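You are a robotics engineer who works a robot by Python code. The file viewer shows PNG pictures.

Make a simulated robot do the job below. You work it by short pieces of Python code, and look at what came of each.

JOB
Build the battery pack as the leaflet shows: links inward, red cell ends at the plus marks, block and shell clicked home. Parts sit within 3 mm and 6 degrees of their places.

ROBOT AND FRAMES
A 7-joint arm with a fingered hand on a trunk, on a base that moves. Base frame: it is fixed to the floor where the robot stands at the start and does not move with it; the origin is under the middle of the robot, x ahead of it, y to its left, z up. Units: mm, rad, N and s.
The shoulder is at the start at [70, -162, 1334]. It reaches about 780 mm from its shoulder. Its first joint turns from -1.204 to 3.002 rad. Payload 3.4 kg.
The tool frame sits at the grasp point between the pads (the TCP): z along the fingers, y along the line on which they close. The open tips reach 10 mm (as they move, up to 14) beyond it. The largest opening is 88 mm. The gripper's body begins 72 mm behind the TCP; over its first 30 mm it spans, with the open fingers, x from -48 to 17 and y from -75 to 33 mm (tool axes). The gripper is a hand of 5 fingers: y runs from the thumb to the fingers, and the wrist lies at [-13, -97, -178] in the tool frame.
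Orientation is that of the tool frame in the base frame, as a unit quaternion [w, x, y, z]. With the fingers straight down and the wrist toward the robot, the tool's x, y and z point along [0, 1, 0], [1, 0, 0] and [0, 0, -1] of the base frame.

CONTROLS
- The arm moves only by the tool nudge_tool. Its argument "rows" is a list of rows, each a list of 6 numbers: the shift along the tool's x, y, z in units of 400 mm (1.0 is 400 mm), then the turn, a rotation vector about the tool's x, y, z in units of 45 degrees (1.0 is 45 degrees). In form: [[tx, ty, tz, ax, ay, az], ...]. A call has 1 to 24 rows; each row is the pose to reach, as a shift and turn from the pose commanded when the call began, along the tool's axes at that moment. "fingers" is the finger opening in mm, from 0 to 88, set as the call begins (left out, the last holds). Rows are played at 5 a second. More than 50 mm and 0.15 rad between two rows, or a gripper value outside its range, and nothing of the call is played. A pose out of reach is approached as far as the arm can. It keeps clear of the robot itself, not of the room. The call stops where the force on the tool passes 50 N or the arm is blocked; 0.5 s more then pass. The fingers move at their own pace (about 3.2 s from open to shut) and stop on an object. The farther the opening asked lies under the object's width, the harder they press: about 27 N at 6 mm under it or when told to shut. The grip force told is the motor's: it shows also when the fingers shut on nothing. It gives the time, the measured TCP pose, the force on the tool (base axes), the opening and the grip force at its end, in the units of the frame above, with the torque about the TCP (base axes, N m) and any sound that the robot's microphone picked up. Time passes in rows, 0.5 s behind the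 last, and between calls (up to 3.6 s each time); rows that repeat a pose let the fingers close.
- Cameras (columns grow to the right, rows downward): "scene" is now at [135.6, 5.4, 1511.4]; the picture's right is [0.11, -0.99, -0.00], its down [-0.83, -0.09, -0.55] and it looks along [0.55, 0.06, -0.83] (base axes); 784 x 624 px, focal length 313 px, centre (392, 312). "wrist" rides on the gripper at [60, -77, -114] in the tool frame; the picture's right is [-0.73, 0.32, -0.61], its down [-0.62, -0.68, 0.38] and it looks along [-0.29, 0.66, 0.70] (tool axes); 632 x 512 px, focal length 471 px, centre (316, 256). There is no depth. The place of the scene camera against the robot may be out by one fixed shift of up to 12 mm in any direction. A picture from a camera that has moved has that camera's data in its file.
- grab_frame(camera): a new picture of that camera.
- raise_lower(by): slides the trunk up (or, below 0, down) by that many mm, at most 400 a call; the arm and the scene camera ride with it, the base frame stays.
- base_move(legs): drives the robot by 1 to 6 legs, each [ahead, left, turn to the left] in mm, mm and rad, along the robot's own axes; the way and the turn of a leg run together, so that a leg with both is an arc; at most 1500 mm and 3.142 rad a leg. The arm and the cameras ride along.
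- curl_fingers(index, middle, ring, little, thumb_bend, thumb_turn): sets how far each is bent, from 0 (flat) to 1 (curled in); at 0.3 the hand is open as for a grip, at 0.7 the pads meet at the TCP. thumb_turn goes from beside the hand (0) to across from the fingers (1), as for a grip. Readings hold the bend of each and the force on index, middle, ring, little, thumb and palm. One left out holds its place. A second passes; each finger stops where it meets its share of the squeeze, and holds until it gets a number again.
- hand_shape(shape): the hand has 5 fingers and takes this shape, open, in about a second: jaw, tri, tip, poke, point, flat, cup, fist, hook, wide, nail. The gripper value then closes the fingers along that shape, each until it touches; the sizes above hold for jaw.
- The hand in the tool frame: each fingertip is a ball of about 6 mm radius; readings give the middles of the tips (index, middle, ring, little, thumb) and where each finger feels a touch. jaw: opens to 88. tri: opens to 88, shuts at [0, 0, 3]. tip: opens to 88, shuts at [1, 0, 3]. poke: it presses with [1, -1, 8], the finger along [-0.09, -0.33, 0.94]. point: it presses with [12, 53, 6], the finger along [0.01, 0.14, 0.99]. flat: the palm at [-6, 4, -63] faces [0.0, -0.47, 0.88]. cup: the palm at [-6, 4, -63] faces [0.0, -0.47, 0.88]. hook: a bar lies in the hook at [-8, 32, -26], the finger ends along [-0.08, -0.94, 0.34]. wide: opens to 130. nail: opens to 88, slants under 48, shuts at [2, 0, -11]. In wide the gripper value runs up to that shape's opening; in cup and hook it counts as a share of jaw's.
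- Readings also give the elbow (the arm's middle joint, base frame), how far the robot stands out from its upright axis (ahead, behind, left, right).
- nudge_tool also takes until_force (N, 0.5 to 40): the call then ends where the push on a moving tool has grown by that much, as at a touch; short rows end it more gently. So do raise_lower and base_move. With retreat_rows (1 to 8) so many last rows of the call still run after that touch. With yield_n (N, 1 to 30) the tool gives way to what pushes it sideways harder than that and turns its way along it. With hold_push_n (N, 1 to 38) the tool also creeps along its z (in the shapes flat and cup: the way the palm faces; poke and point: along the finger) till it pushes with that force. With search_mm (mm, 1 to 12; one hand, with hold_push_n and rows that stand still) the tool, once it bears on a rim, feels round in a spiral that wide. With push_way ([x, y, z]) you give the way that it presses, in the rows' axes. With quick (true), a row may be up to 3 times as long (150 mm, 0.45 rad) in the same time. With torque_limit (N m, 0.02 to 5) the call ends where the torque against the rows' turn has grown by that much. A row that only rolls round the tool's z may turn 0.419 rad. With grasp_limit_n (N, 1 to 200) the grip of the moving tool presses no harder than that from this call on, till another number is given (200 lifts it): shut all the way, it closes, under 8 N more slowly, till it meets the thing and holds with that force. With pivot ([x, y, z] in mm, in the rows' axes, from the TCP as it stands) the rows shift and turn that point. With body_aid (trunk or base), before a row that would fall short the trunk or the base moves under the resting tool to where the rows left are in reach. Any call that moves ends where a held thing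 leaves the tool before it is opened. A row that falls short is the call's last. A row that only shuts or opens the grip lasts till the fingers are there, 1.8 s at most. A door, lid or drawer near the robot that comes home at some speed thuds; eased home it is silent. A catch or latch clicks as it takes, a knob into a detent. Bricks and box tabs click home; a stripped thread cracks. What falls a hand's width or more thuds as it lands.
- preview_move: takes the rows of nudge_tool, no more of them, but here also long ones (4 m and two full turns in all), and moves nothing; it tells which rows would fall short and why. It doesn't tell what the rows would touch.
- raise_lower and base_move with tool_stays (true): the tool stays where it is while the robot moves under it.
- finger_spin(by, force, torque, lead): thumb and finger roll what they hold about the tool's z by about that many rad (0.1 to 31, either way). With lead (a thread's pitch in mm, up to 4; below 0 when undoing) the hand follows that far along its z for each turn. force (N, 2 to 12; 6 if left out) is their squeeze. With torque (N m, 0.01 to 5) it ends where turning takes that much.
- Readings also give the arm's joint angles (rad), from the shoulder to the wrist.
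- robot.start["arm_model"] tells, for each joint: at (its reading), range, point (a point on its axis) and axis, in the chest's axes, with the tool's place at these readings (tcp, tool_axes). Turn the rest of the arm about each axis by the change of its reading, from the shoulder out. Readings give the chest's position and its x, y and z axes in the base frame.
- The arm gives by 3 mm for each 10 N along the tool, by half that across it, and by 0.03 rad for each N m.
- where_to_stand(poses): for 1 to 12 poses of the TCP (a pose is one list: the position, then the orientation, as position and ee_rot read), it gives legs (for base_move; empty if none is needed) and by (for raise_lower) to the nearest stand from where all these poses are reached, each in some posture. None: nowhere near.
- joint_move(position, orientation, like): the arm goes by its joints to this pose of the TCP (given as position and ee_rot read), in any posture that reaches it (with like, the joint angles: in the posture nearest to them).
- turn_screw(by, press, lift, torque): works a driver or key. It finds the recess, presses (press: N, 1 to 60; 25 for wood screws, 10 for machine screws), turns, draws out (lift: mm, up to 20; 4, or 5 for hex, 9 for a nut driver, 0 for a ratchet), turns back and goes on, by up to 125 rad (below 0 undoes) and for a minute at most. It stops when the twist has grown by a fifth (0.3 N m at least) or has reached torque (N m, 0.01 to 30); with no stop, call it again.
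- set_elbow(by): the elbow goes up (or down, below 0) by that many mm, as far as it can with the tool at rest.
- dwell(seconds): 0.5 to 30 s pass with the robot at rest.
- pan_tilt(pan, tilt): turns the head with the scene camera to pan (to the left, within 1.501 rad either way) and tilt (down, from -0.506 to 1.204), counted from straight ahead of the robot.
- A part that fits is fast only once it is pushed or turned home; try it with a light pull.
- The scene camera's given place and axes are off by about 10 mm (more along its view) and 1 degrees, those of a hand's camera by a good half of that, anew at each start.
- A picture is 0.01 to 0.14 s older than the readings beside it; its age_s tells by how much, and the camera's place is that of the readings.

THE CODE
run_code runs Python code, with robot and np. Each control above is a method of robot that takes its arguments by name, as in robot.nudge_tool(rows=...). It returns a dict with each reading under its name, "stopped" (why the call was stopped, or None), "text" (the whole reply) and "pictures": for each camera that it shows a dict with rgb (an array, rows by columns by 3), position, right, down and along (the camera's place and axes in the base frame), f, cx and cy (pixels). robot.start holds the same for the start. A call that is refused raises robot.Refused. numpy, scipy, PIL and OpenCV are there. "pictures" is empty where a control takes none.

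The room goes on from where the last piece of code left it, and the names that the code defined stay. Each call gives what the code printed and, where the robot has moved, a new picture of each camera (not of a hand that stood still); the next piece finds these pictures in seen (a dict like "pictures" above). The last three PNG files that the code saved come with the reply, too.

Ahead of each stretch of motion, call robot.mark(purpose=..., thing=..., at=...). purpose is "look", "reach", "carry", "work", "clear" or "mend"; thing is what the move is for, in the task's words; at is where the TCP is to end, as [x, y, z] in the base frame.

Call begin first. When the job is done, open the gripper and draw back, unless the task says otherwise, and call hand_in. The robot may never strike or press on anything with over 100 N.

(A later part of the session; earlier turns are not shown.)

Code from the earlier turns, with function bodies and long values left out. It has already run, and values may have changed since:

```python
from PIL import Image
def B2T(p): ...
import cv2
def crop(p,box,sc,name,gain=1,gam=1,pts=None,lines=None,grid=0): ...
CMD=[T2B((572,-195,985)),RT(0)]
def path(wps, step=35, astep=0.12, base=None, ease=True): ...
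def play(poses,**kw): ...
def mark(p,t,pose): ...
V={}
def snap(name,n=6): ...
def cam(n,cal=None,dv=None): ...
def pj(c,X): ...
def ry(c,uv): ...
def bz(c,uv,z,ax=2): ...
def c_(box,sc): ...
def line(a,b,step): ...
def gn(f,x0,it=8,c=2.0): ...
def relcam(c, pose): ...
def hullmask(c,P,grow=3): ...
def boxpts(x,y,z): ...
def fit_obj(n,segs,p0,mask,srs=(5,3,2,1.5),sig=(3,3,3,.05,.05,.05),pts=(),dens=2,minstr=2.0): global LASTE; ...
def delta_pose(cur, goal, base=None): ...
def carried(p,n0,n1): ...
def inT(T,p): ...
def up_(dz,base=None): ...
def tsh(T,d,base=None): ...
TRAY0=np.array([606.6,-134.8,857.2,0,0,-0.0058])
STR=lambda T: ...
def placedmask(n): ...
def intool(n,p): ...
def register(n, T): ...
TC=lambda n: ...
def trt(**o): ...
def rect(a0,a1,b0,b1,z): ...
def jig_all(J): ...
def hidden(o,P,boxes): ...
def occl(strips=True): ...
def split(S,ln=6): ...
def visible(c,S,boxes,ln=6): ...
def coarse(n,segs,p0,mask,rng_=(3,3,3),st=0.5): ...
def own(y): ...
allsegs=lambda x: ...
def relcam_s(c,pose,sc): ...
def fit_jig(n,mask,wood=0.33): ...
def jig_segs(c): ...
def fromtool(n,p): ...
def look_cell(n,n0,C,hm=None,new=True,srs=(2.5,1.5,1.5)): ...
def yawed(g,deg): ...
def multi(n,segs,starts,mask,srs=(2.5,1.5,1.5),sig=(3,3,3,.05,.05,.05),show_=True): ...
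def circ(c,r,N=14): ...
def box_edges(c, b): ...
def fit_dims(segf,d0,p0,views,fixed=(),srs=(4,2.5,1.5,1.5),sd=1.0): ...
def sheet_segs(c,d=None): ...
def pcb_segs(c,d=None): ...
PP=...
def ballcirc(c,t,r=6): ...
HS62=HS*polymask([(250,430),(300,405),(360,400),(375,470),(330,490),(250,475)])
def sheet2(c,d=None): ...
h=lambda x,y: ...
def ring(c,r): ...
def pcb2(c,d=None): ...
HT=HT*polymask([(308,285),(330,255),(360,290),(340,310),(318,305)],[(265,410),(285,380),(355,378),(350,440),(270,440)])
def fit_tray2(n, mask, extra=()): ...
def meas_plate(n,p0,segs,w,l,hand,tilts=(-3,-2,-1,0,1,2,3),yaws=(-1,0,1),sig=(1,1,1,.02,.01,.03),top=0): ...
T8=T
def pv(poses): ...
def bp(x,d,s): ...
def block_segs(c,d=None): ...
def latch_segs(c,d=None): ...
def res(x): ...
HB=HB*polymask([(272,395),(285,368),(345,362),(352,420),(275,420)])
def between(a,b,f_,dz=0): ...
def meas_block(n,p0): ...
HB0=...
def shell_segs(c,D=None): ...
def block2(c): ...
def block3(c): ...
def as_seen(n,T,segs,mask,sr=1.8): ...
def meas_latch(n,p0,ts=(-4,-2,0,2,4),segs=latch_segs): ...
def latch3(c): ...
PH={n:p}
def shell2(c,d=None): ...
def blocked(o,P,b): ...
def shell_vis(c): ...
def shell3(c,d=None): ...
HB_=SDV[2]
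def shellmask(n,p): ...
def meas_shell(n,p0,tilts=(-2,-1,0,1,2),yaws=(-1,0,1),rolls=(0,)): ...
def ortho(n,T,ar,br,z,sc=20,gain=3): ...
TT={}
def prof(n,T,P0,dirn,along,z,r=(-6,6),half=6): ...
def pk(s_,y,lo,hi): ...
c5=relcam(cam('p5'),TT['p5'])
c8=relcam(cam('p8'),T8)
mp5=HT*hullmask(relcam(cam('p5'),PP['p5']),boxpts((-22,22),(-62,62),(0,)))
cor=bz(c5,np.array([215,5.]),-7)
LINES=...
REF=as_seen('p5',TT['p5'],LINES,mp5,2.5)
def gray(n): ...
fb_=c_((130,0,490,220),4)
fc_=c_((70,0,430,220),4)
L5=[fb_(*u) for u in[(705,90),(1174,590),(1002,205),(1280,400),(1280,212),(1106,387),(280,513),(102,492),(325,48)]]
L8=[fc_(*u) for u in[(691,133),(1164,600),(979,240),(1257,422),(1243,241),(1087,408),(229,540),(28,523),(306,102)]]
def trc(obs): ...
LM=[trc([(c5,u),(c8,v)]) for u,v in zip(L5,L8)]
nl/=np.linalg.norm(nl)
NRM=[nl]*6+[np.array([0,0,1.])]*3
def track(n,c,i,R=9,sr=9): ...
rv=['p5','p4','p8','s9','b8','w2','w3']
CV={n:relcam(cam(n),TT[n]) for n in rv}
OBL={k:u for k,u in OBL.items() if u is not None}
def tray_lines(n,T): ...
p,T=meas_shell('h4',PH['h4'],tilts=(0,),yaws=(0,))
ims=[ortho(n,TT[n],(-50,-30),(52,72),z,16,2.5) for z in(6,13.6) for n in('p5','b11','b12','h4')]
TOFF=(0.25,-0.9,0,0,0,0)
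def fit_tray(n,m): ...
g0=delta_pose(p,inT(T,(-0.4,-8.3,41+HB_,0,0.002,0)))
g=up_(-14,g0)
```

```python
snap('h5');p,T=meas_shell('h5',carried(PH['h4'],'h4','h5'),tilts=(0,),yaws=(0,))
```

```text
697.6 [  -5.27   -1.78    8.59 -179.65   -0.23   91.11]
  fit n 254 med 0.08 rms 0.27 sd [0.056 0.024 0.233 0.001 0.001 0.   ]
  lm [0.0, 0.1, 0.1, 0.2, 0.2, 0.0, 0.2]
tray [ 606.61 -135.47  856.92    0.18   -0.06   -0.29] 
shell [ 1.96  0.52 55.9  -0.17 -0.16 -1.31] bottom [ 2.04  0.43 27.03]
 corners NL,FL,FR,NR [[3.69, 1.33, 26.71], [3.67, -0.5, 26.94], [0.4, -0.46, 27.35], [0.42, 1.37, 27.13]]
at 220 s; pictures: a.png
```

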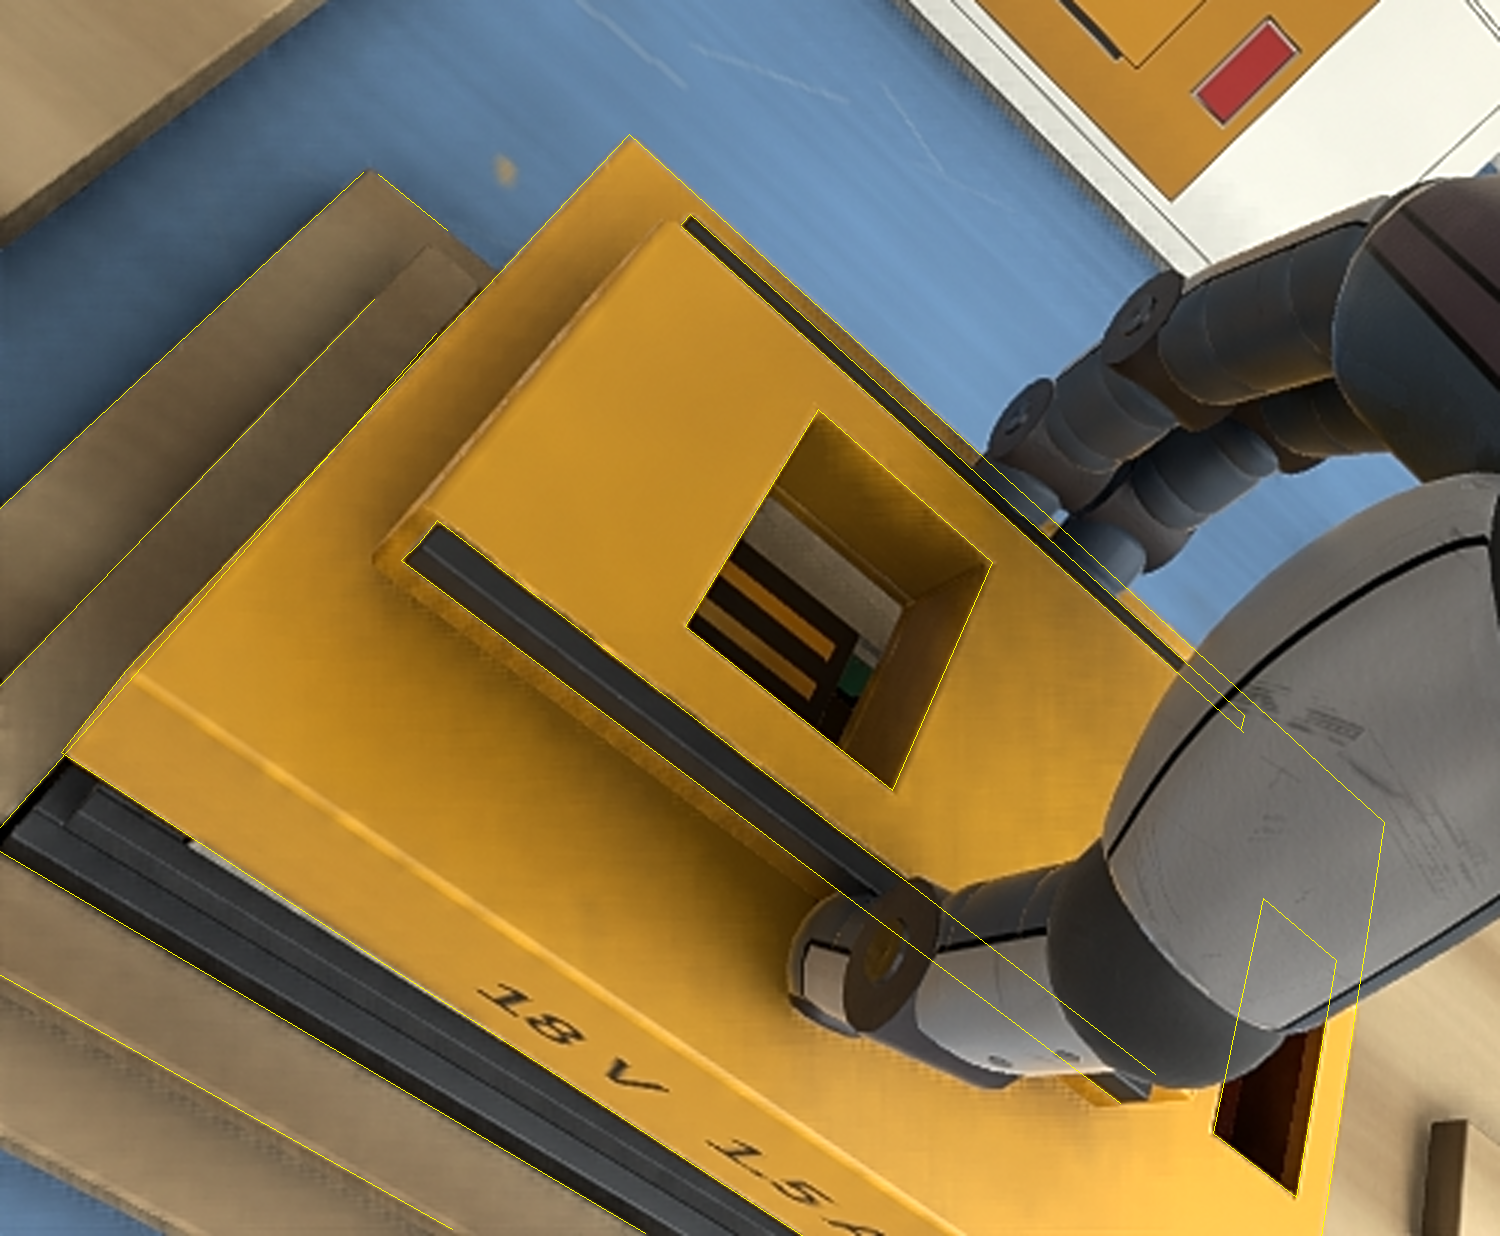

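```python
def shell_goal(T,a,b,z,rx=0,ry=0,yaw=0): return inT(inT(T,(a,b-8.2,z,*np.radians([rx,ry,yaw]))),(0,0,HB_,0,0,0))
g0=delta_pose(p,shell_goal(T,0.3,0.4,25.5,-0.6,-0.9,-0.2));g=up_(-5.5,g0)
print(B2T(g[0]-CMD[0]))
mark('carry','yellow shell',g)
r=play(line(CMD,g0,1.2)+line(g0,g,1.4),until_force=2.5)
```

```text
[-2.31   0.313 -7.04 ]
t 222.0 stopped None | TCP [ 607.7 -136.9  915.6] cmd [ 609.3 -137.8  913. ] yaw 0.6 z [ 0.018 -0.014 -1.   ] | F [ 0.3 -0.1 -0.7] M [-0.01  0.01 -0.04] | w 39.7 19.5 [12.4, 15.3, 0.1, 0.1, 20.6, 0.0]
  q [-0.03, 1.07, -0.62, 2.089, 0.223, -0.92, 1.005] tips [[6.7, 26.6, 3.7], [-8.2, 26.5, 2.6], [-21.3, -2.7, -55.2], [-31.1, -4.4, -59.3], [-0.2, -30.2, 1.9]] chest [ 226.5  118.9 1333. ]
   touch [[6.5, 25.2, 1.0], [-7.5, 26.0, 3.7], None, None, [0.7, -26.6, -0.7]]
   joints allow a turn about the tool's z of [0.524, -0.698]
at 222 s; pictures: scene, wrist
```

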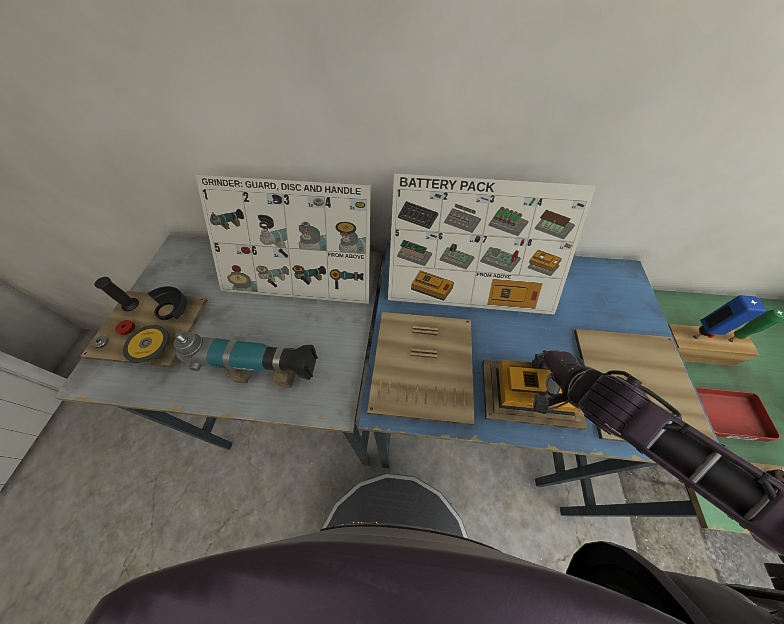

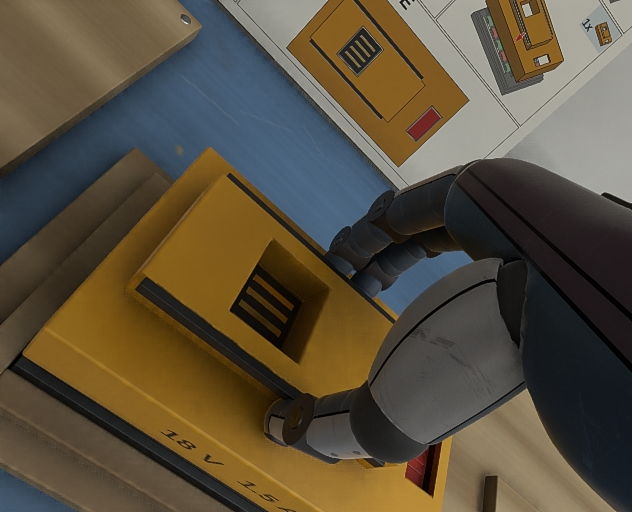

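```python
snap('h6');p,T=meas_shell('h6',carried(PH['h5'],'h5','h6'),tilts=(-1,0,1),yaws=(-1,0,1))
```

```text
752.3 [  -5.49   -1.73    8.57 -179.63   -0.26   90.57]
752.3 [  -5.49   -1.73    8.57 -179.63   -0.26   90.57]
752.3 [  -5.49   -1.73    8.57 -179.63   -0.26   90.57]
752.3 [  -5.49   -1.73    8.57 -179.63   -0.26   90.57]
  fit n 275 med 0.08 rms 0.18 sd [0.06  0.022 0.216 0.001 0.001 0.   ]
  lm [0.0, 0.2, 0.2, 0.2, 0.1, 0.2, 0.1]
tray [ 606.72 -136.94  858.42    0.09    0.02   -0.25] 
shell [-0.32  1.08 49.06 -0.45 -0.78  0.2 ] bottom [ 0.07  0.85 20.19]
 corners NL,FL,FR,NR [[-0.16, 0.71, 19.09], [-0.17, 0.99, 20.17], [0.31, 0.99, 21.29], [0.32, 0.72, 20.21]]
at 222 s; pictures: a.png
```

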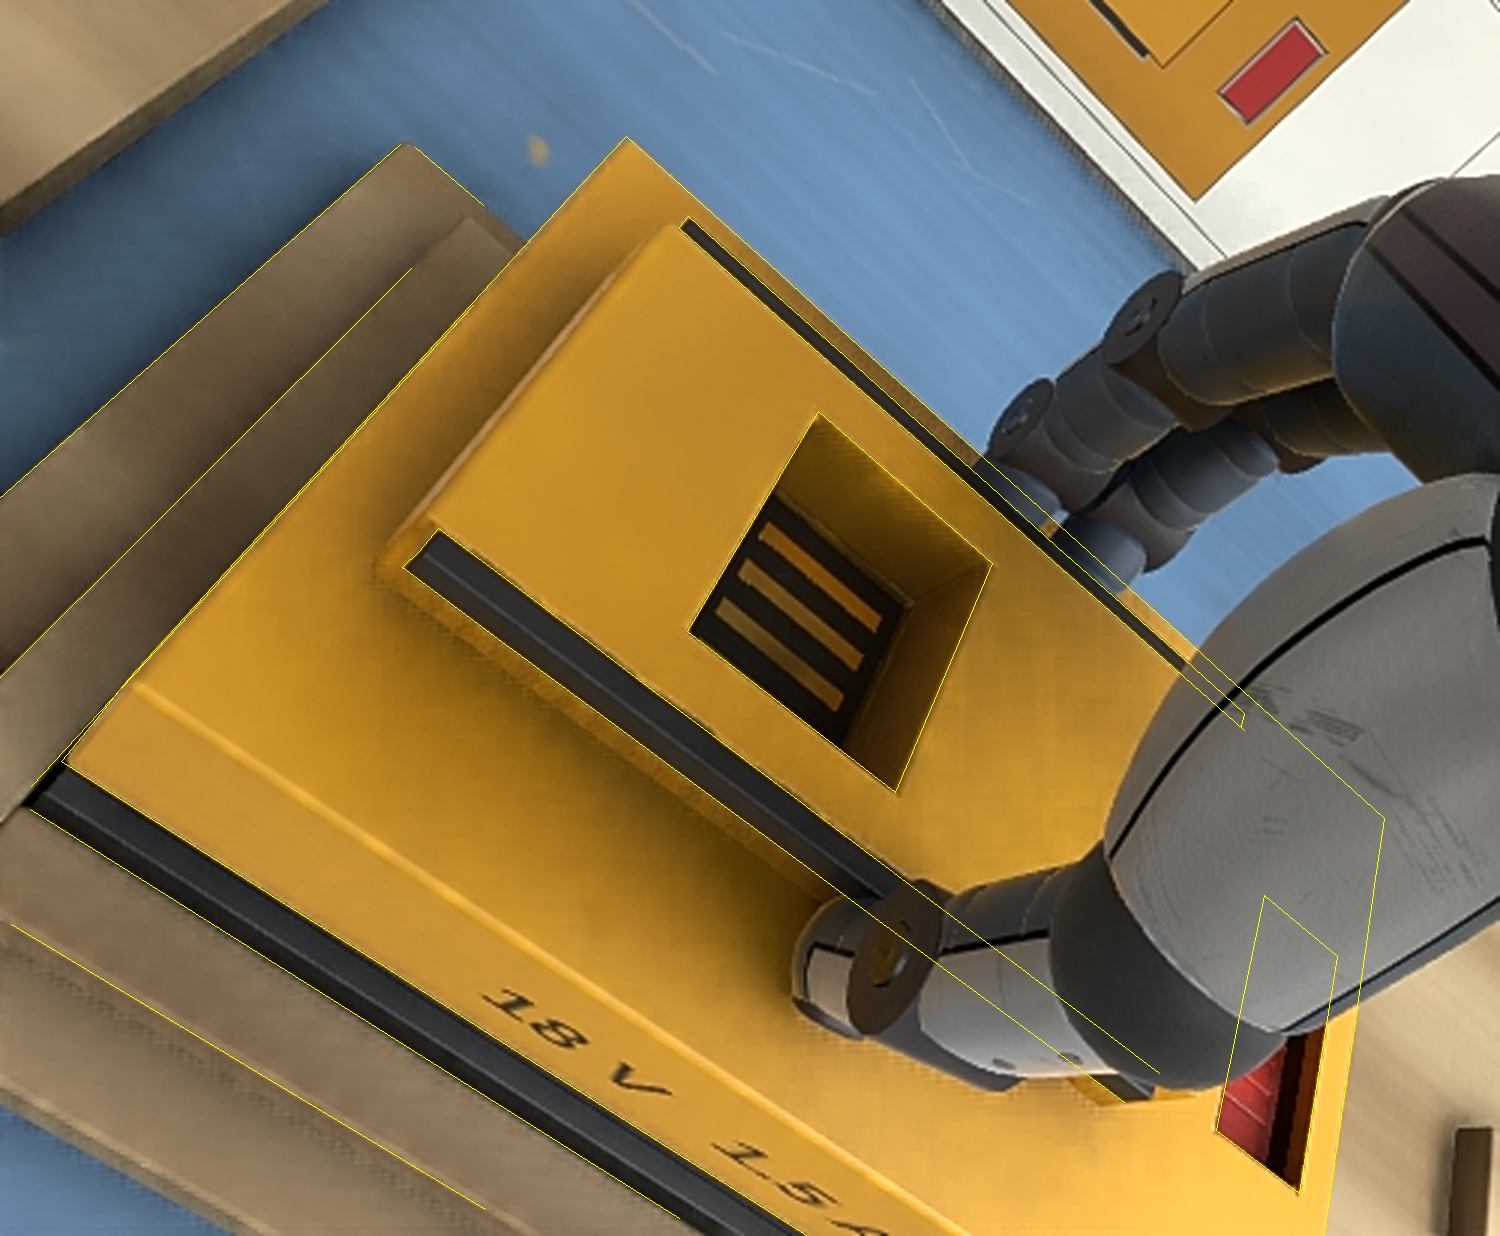

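```python
g0=yawed(tsh(T,(-0.5,-0.45,-2.5)),-0.15);g=up_(-6.7,g0)
mark('carry','yellow shell',g)
ps=line(CMD,g0,1.4)+line(g0,g,1.0)
r=play(ps,until_force=2.5)
```

```text
t 224.2 stopped stopped in row 8: the force on the tool changed by as much as was asked; the commanded pose now lies on the row's line, as far along as the tool got | TCP [ 608.3 -137.5  908.9] cmd [ 608.3 -137.5  908.9] yaw 0.5 z [ 0.014 -0.012 -1.   ] | F [ 0.4  0.3 -1.1] M [0.03 0.01 0.  ] | w 39.5 19.8 [12.0, 16.8, 0.1, 0.0, 21.0, 0.0]
  q [-0.033, 1.059, -0.621, 2.07, 0.215, -0.908, 1.004] tips [[6.7, 26.6, 3.7], [-8.2, 26.5, 2.6], [-21.3, -2.7, -55.2], [-31.1, -4.4, -59.3], [-1.5, -30.1, 1.2]] chest [ 226.5  118.9 1332.9]
   touch [[7.3, 25.2, 1.3], [-7.8, 24.5, 3.5], None, None, [-0.4, -27.6, -0.4]]
   joints allow a turn about the tool's z of [0.524, -0.698]
   stopped in row 8 the force on the tool changed by as much as was asked; the commanded pose now lies on the row's line, as far along as the tool got
at 224 s; pictures: scene, wrist
```

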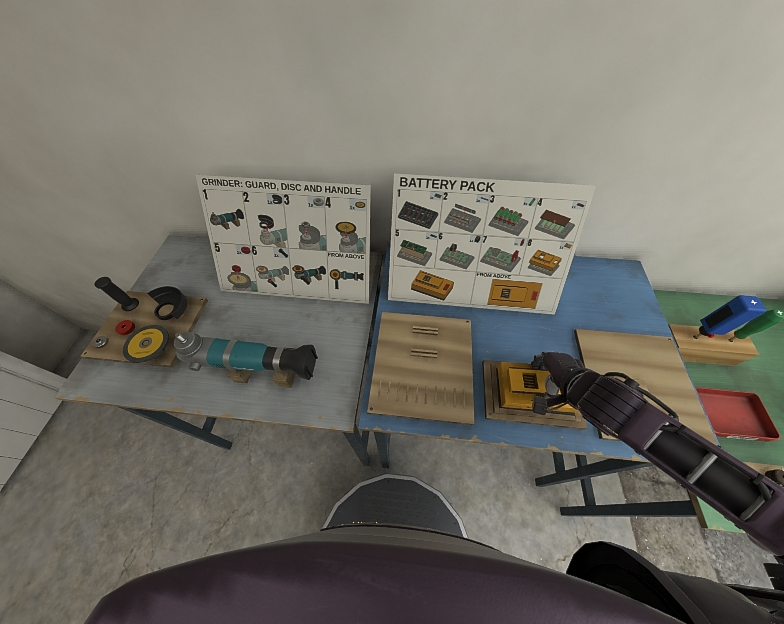

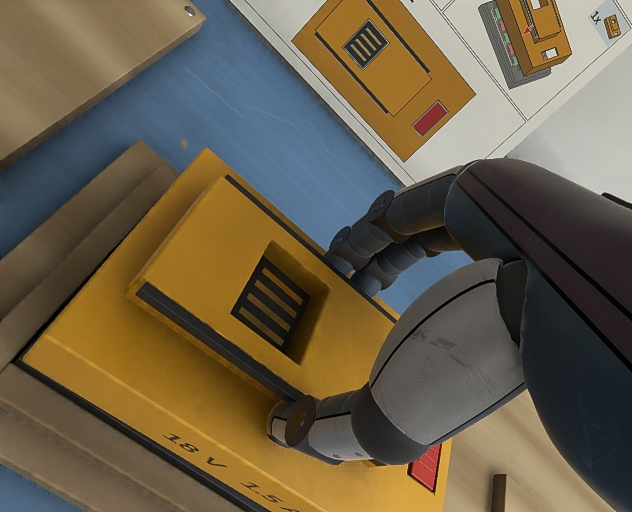

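```python
snap('h7');p,T=meas_shell('h7',carried(PH['h6'],'h6','h7'),tilts=(-1,0,1),yaws=(-1,0,1))
```

```text
807.5 [  -5.68   -1.66    8.47 -179.57   -0.34   89.4 ]
807.5 [  -5.68   -1.66    8.47 -179.57   -0.34   89.4 ]
807.4 [  -5.68   -1.66    8.47 -179.57   -0.34   89.4 ]
807.4 [  -5.68   -1.66    8.47 -179.57   -0.34   89.4 ]
  fit n 312 med 0.11 rms 0.24 sd [0.057 0.018 0.197 0.001 0.001 0.   ]
  lm [0.1, 0.2, 0.2, 0.1, 0.1, 0.1, 0.1]
tray [ 605.66 -136.44  856.65    0.26    0.1    -0.26] 
shell [-0.6   0.68 43.5  -0.52 -0.62  1.3 ] bottom [-0.28  0.43 14.63]
 corners NL,FL,FR,NR [[-1.89, -0.5, 13.55], [-1.91, 1.32, 14.42], [1.32, 1.36, 15.71], [1.35, -0.46, 14.84]]
at 224 s; pictures: a.png
```

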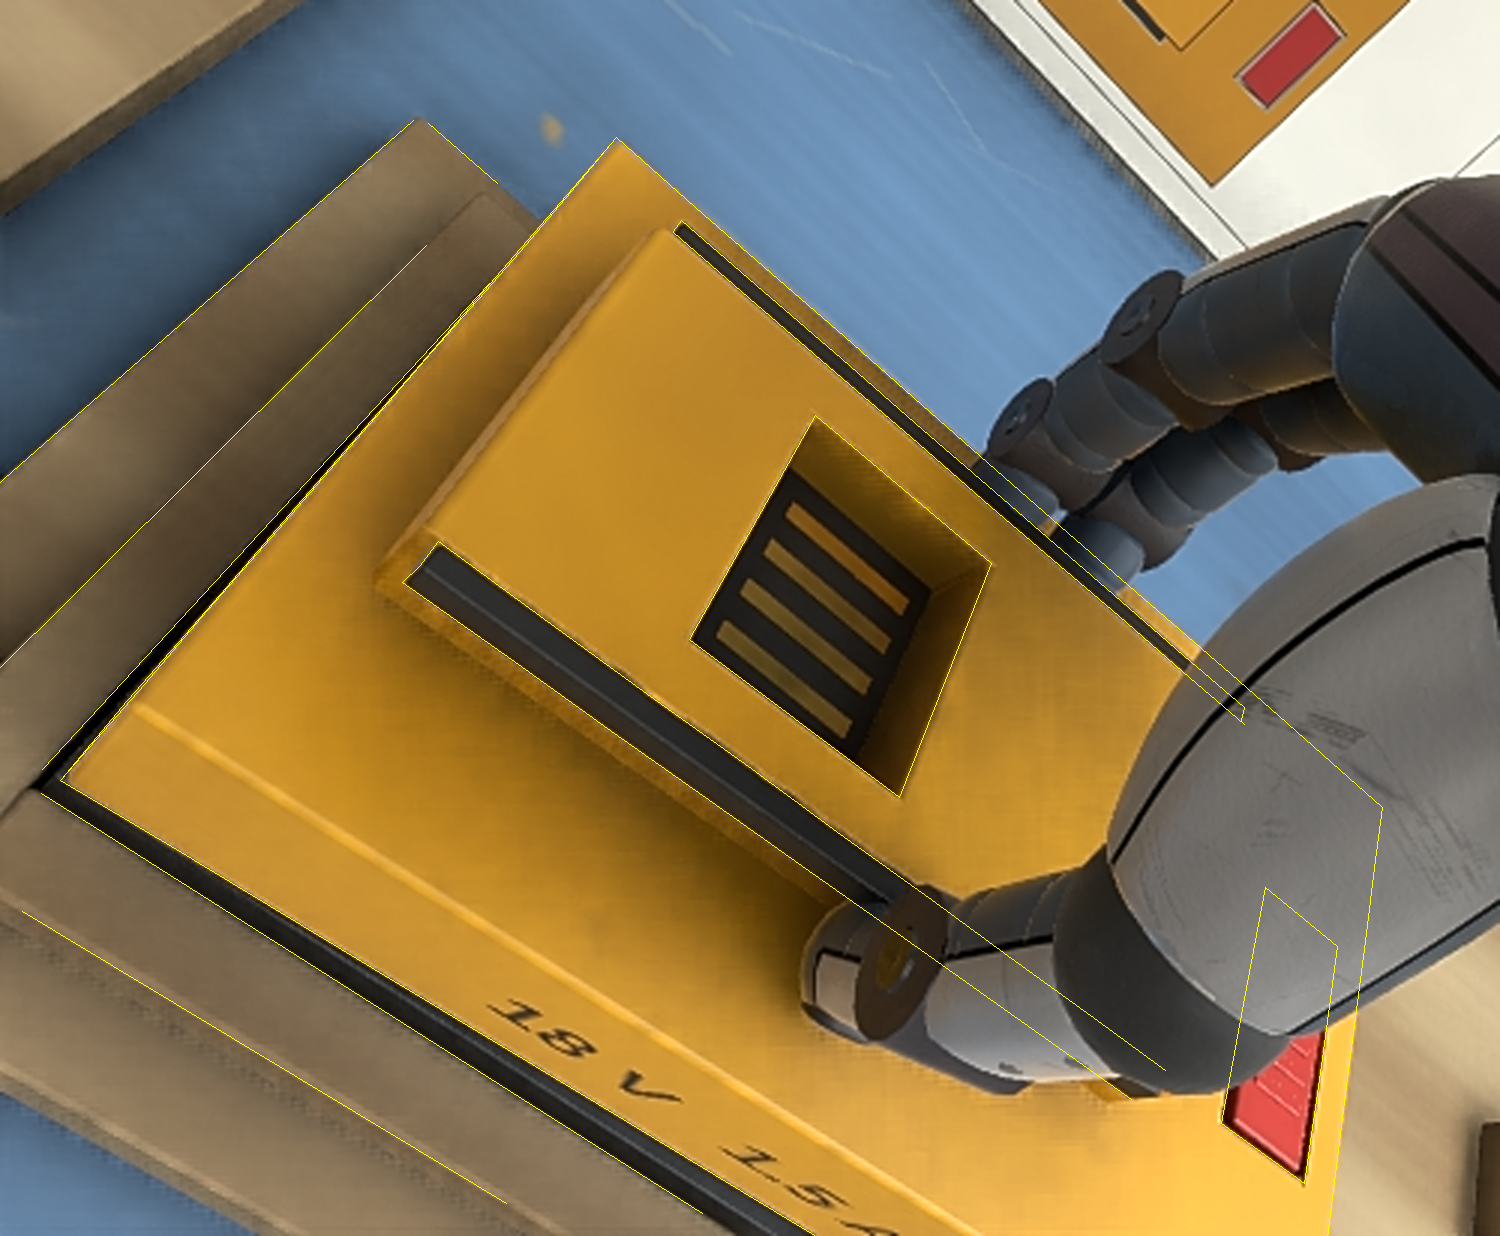

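```python
CMD[:]=[ps[6][0].copy(),ps[6][1].copy()]
g0=yawed(tsh(T,(-0.05,0.2,0)),-1.1);g=up_(-3.2,g0)
mark('carry','yellow shell',g)
ps=[g0]+line(g0,g,0.65)
r=play(ps,until_force=3)
```

```text
t 226.0 stopped None | TCP [ 609.1 -138.3  905.7] cmd [ 608.7 -138.   902.5] yaw -0.5 z [ 0.018 -0.012 -1.   ] | F [-0.3 -0.2 -0.3] M [ 0.02  0.02 -0.02] | w 39.6 19.7 [12.6, 16.0, 0.1, 0.1, 21.1, 0.0]
  q [-0.038, 1.047, -0.618, 2.059, 0.204, -0.909, 1.012] tips [[6.7, 26.6, 3.7], [-8.2, 26.5, 2.6], [-21.3, -2.7, -55.2], [-31.1, -4.4, -59.3], [0.3, -29.9, 1.7]] chest [ 226.4  119.  1333. ]
   touch [[8.0, 26.7, 2.7], [-8.4, 24.2, 2.5], None, None, [-0.3, -26.7, -0.5]]
   joints allow a turn about the tool's z of [0.524, -0.698]
at 226 s; pictures: scene, wrist
```

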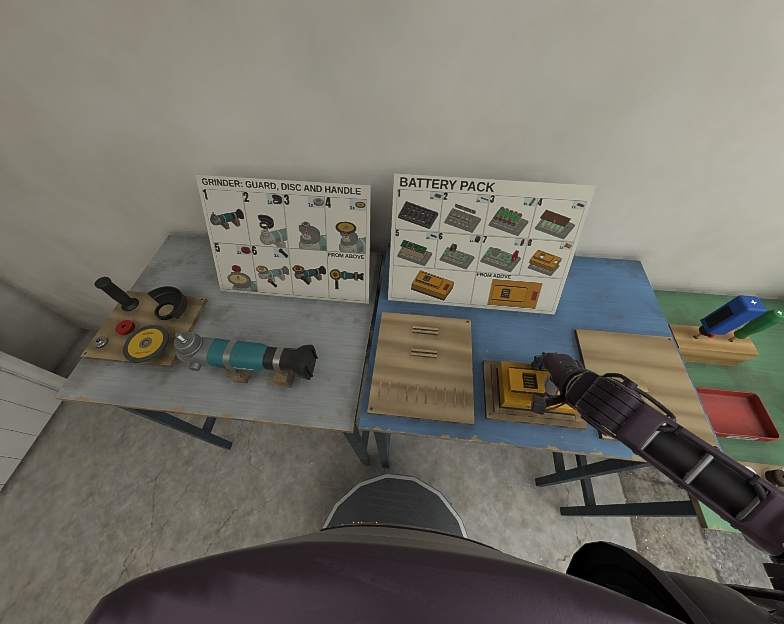

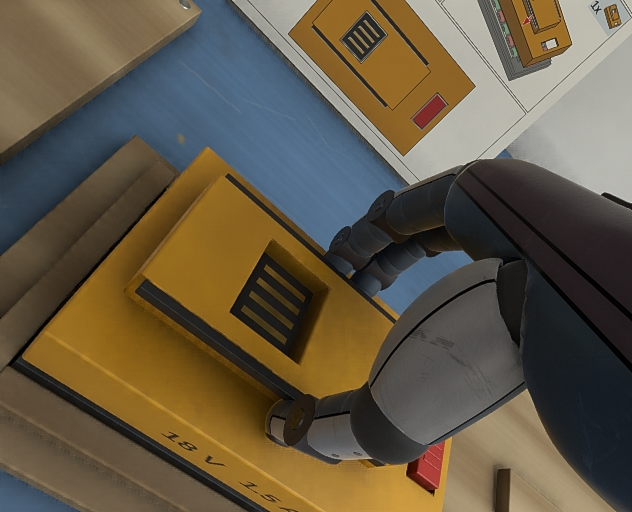

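```python
snap('h8');p,T=meas_shell('h8',carried(PH['h7'],'h7','h8'),tilts=(-1,0,1),yaws=(-1,0,1))
```

```text
747.9 [  -5.46   -1.7     8.5  -179.64   -0.3    89.95]
747.8 [  -5.46   -1.7     8.5  -179.64   -0.3    89.95]
747.7 [  -5.46   -1.7     8.5  -179.63   -0.3    89.95]
747.7 [  -5.46   -1.7     8.5  -179.63   -0.3    89.95]
  fit n 335 med 0.09 rms 0.29 sd [0.053 0.017 0.185 0.001 0.001 0.   ]
  lm [0.1, 0.1, 0.1, 0.3, 0.1, 0.0, 0.2]
tray [ 607.14 -136.58  857.04    0.2     0.06   -0.29] 
shell [-0.02  0.02 39.94 -0.42 -0.78 -0.19] bottom [ 0.37 -0.19 11.08]
 corners NL,FL,FR,NR [[0.62, -0.06, 10.01], [0.61, -0.32, 11.11], [0.12, -0.32, 12.14], [0.13, -0.05, 11.05]]
at 226 s; pictures: a.png
```

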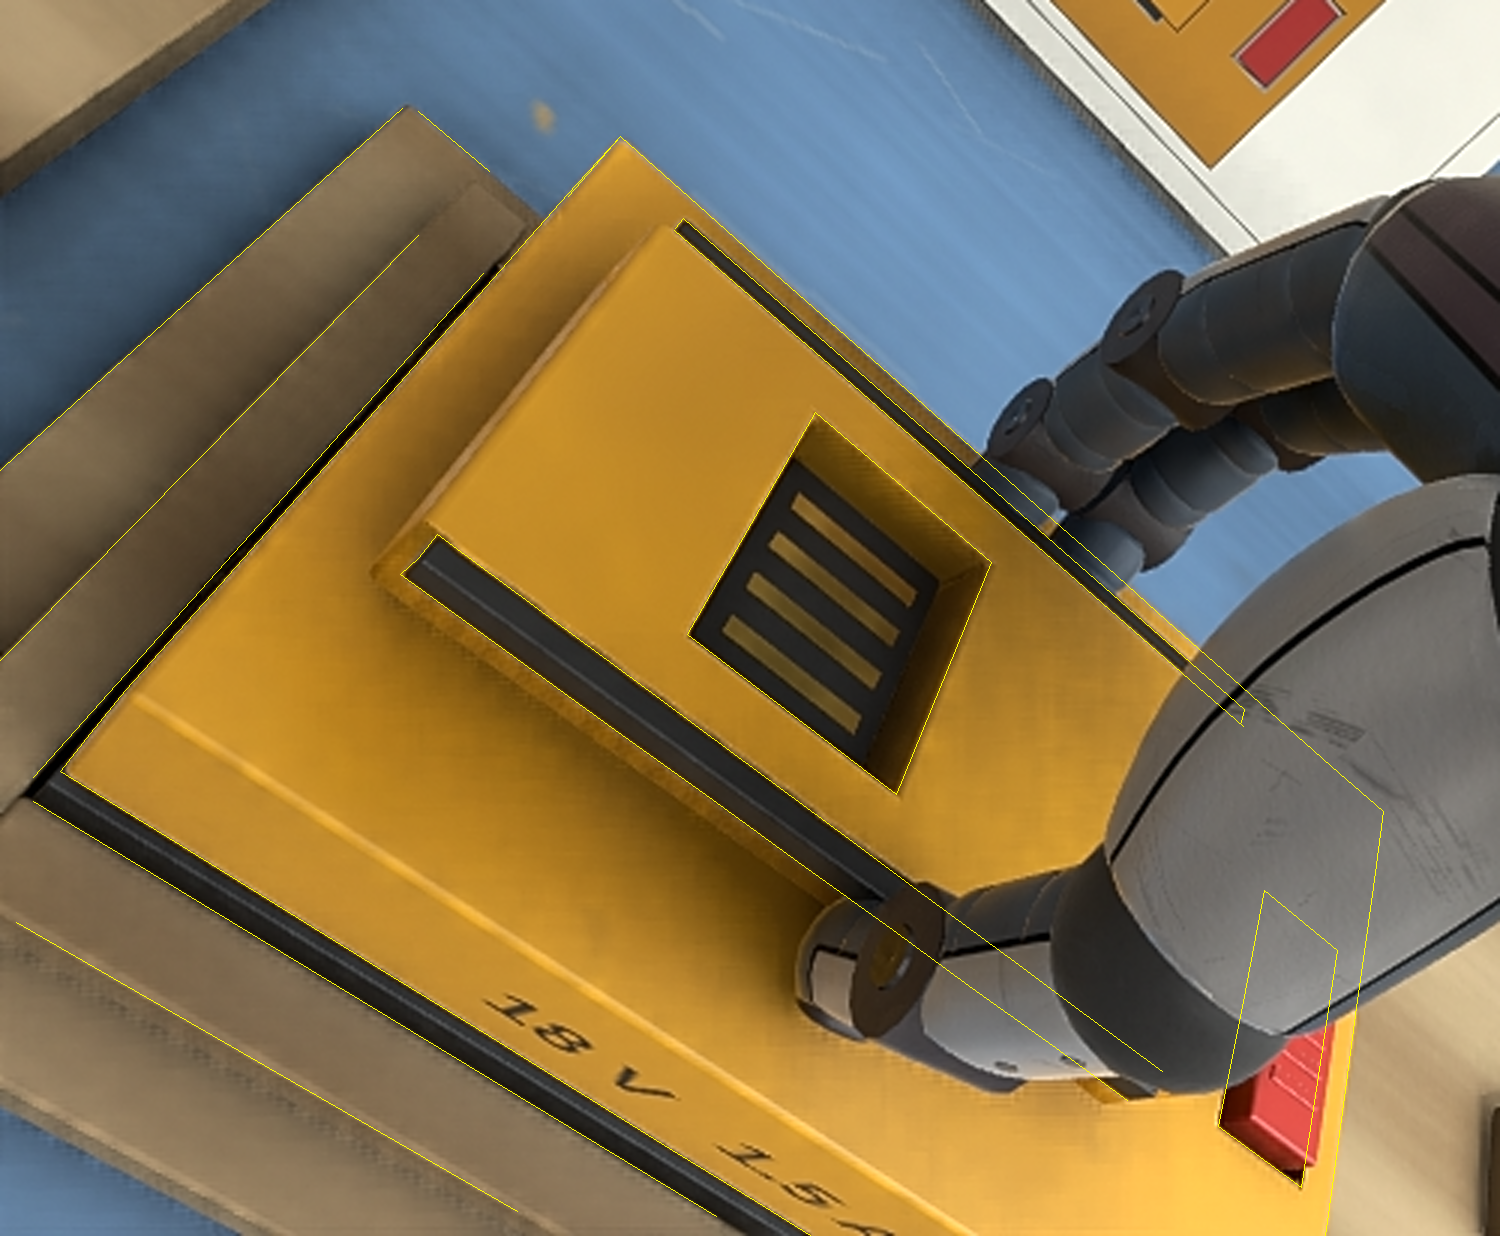

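```python
g0=delta_pose(p,shell_goal(T,0.1,0,7,0,0,0));g=up_(-12,g0)
mark('work','yellow shell',g)
ps=line(CMD,g0,1.4)+line(g0,g,1.2)
r=play(ps,until_force=24,grasp_limit_n=25)
print(r.get('heard'))
```

```text
t 229.4 stopped stopped in row 13: the force on the tool changed by as much as was asked; the commanded pose now lies on the row's line, as far along as the tool got | TCP [ 609.3 -138.4  902.5] cmd [ 609.3 -138.4  902.5] yaw -0.1 z [ 0.007 -0.01  -1.   ] | F [-2.5 -1.9  2.4] M [ 0.03  0.03 -0.03] | w 37.5 24.6 [14.2, 17.5, 0.0, 0.1, 31.1, 0.0]
  q [-0.024, 1.038, -0.627, 2.037, 0.225, -0.899, 0.99] tips [[7.5, 26.1, 2.8], [-6.4, 24.7, 2.8], [-21.3, -2.7, -55.2], [-31.1, -4.4, -59.3], [0.3, -29.9, 1.7]] chest [ 223.8  118.  1333.8]
   touch [[8.9, 24.7, 2.1], [-6.3, 23.7, 3.4], None, None, [1.9, -29.7, 0.8]]
   joints allow a turn about the tool's z of [0.524, -0.698]
   heard snap
   stopped in row 13 the force on the tool changed by as much as was asked; the commanded pose now lies on the row's line, as far along as the tool got
snap
at 229 s; pictures: scene, wrist
```

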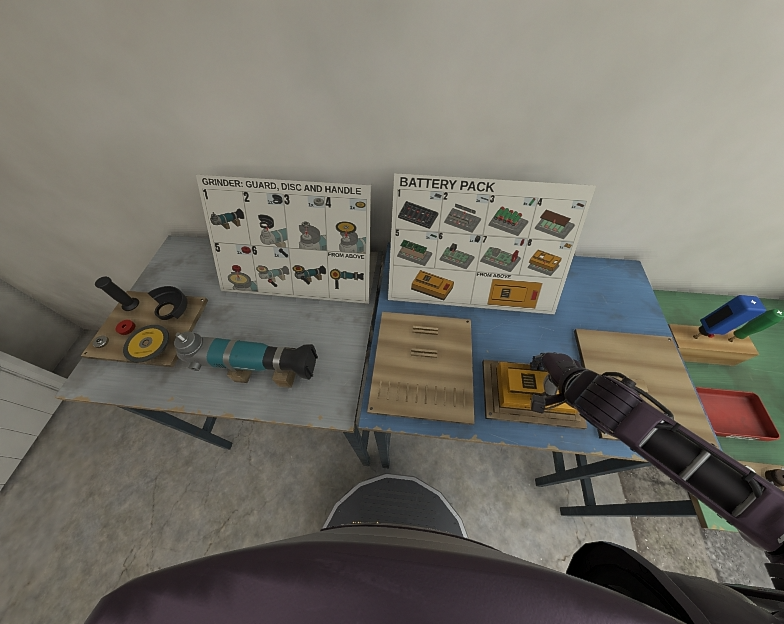

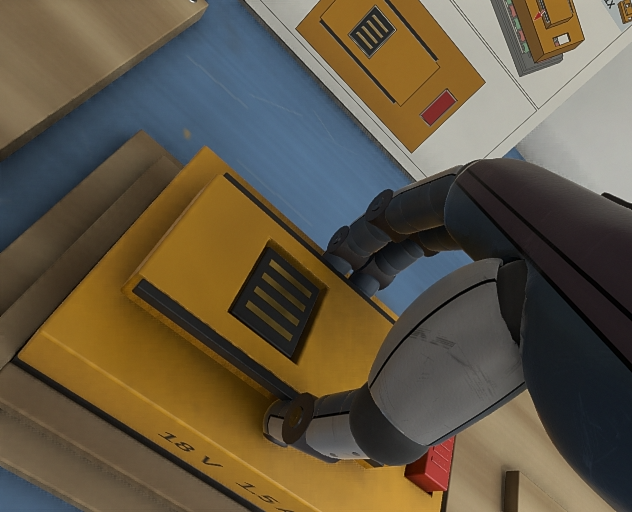

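```python
snap('h9');p,T=meas_shell('h9',carried(PH['h8'],'h8','h9'),tilts=(-1,0,1),yaws=(-1,0,1),rolls=(-1,0,1))
```

```text
758.3 [  -4.73   -2.41    8.32 -179.34   -0.49   90.01]
758.2 [  -4.73   -2.41    8.32 -179.34   -0.49   90.01]
758.2 [  -4.73   -2.41    8.32 -179.34   -0.49   90.01]
758.2 [  -4.73   -2.41    8.32 -179.34   -0.49   90.01]
  fit n 289 med 0.07 rms 0.17 sd [0.053 0.022 0.189 0.001 0.001 0.   ]
  lm [0.1, 0.2, 0.1, 0.3, 0.3, 0.2, 0.4]
tray [ 606.98 -135.11  857.39    0.14   -0.03   -0.19] 
shell [ 0.01  0.52 35.83  0.17  0.05  0.17] bottom [-0.02  0.61  6.96]
 corners NL,FL,FR,NR [[-0.23, 0.49, 7.21], [-0.23, 0.72, 7.14], [0.19, 0.72, 6.71], [0.19, 0.49, 6.79]]
at 229 s; pictures: a.png
```

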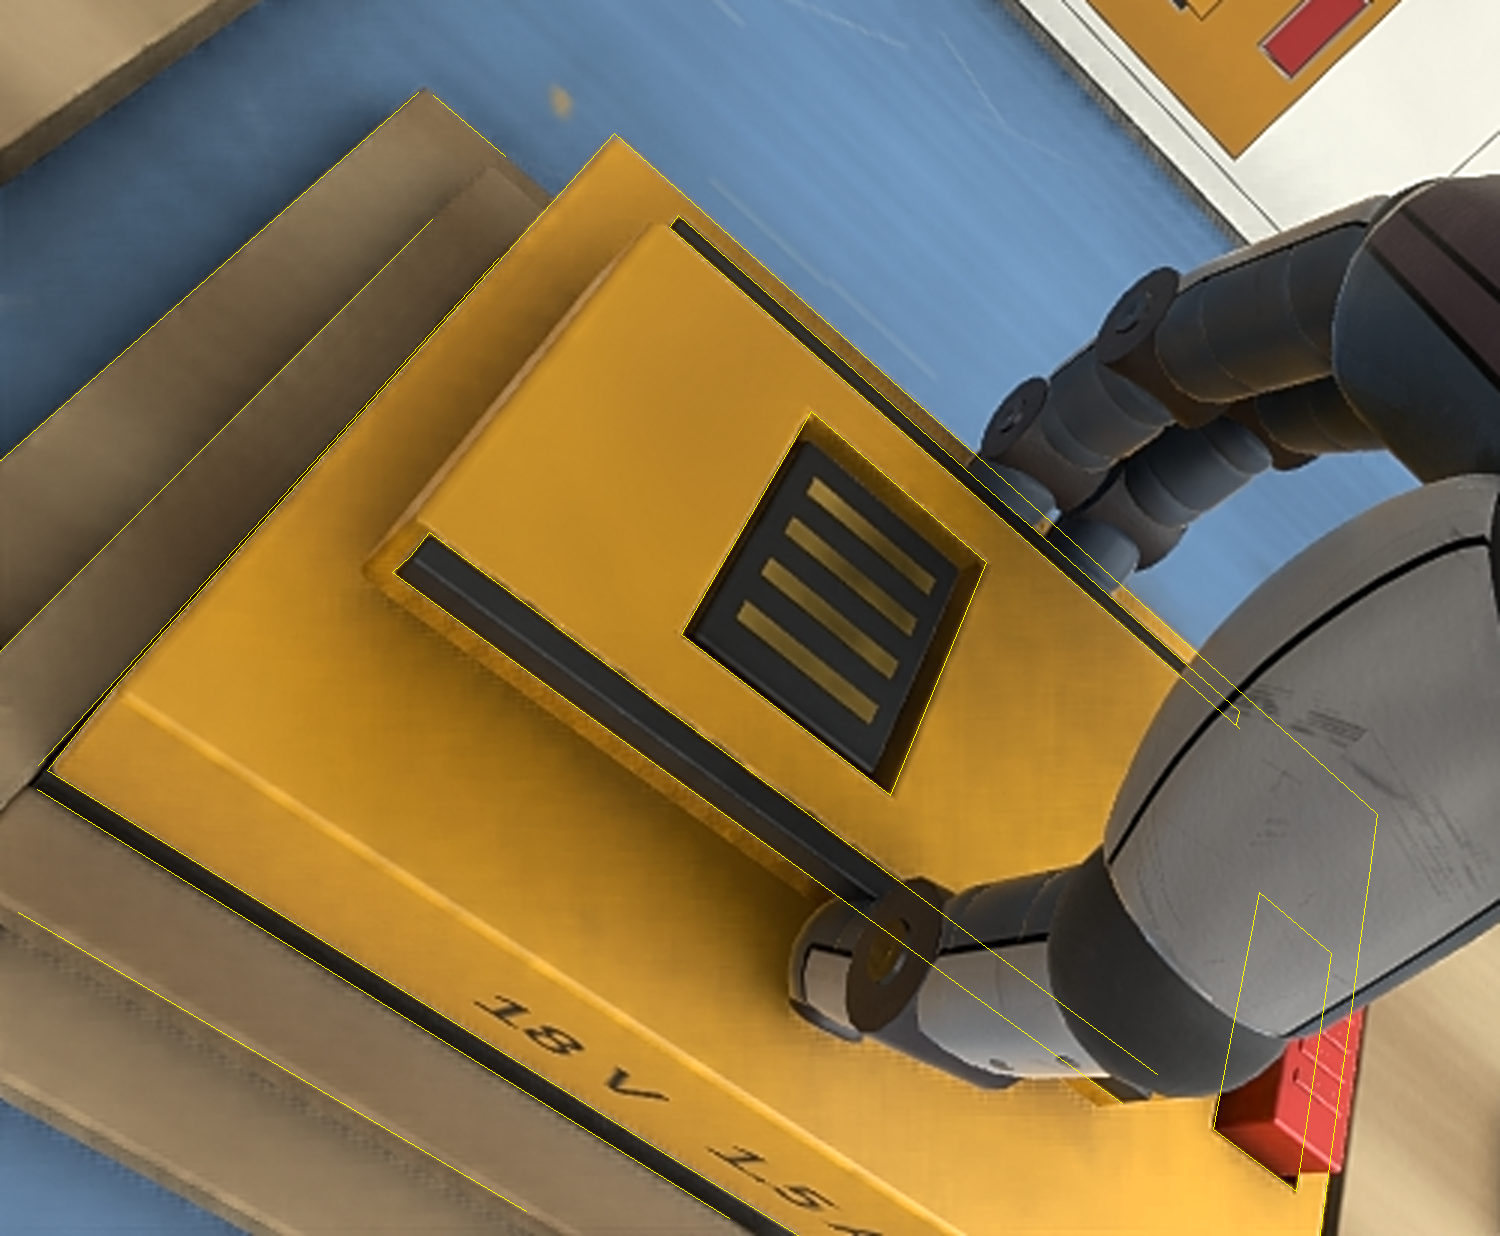

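```python
ZH=(CMD[0].copy(),CMD[1].copy());g=up_(4.5)
mark('work','yellow shell',g)
r=play(line(CMD,g,1.15)+[g]*2,until_force=10)
```

```text
t 230.7 stopped None | TCP [ 607.9 -138.4  902. ] cmd [ 609.3 -138.4  907. ] yaw -0.3 z [ 0.004 -0.009 -1.   ] | F [-3.4 -0.6 -5.4] M [ 0.01  0.1  -0.01] | w 37.3 25.3 [13.0, 16.9, 0.1, 0.0, 27.7, 0.1]
  q [-0.024, 1.04, -0.625, 2.044, 0.227, -0.908, 0.991] tips [[7.9, 26.2, 3.1], [-6.4, 24.7, 2.8], [-21.3, -2.7, -55.2], [-31.1, -4.4, -59.3], [0.3, -29.9, 1.7]] chest [ 227.1  116.9 1334. ]
   mean force [-2.07, -0.5, -5.71]
   touch [[8.1, 25.1, 0.7], [-6.9, 24.6, 1.8], None, None, [0.0, -27.5, 0.6]]
   joints allow a turn about the tool's z of [0.524, -0.698]
at 231 s; pictures: scene, wrist
```

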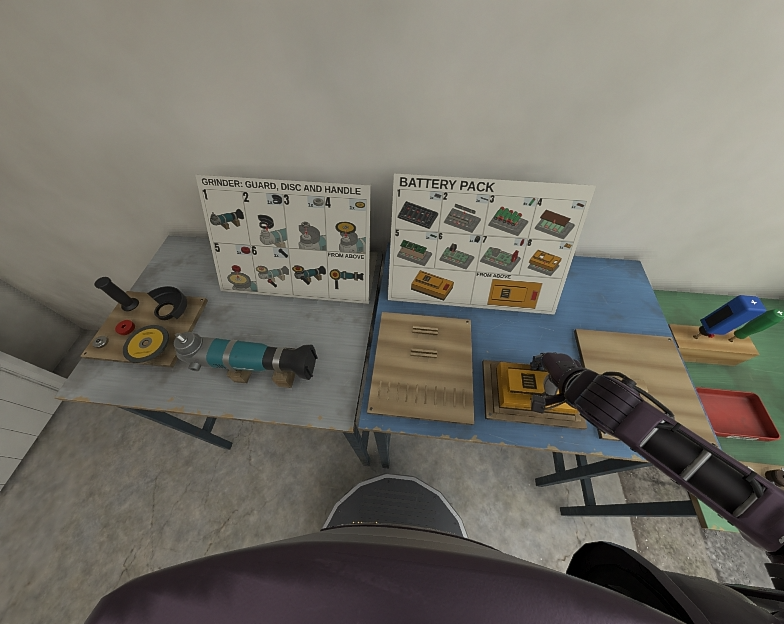

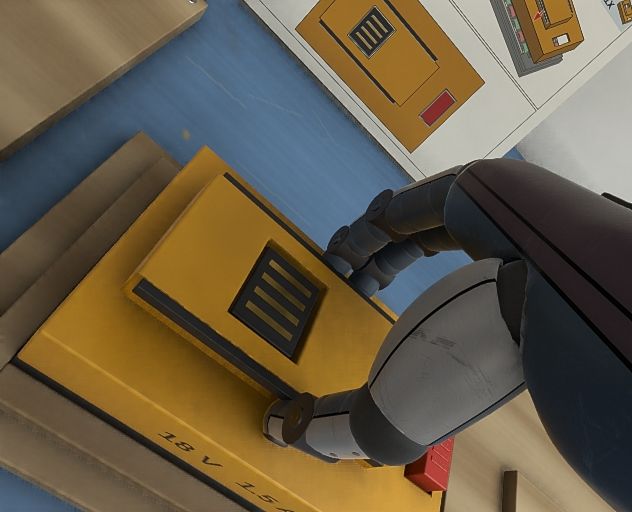

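```python
snap('h10');p,T=meas_shell('h10',carried(PH['h9'],'h9','h10'),tilts=(-1,0,1),yaws=(0,),rolls=(-1,0,1))
a_=np.hstack([V[n]['rgb'][220:512,200:480] for n in('h9','h10')]);crop({'rgb':a_},(0,0,560,292),2,'b.png',gain=1.4)
```

```text
763.2 [  -4.68   -2.32    8.46 -179.22   -0.5    89.97]
763.1 [  -4.68   -2.32    8.46 -179.22   -0.5    89.97]
763.0 [  -4.68   -2.31    8.47 -179.21   -0.5    89.97]
762.9 [  -4.68   -2.32    8.46 -179.22   -0.5    89.97]
  fit n 284 med 0.08 rms 0.18 sd [0.052 0.022 0.191 0.001 0.001 0.   ]
  lm [0.0, 0.1, 0.1, 0.2, 0.1, 0.1, 0.2]
tray [ 606.56 -136.21  856.75    0.07   -0.     -0.27] 
shell [ 0.12  0.61 36.99  0.21  0.27  0.16] bottom [-0.02  0.71  8.12]
 corners NL,FL,FR,NR [[-0.22, 0.6, 8.57], [-0.22, 0.83, 8.19], [0.19, 0.83, 7.68], [0.19, 0.6, 8.06]]
at 231 s; pictures: a.png, b.png
```

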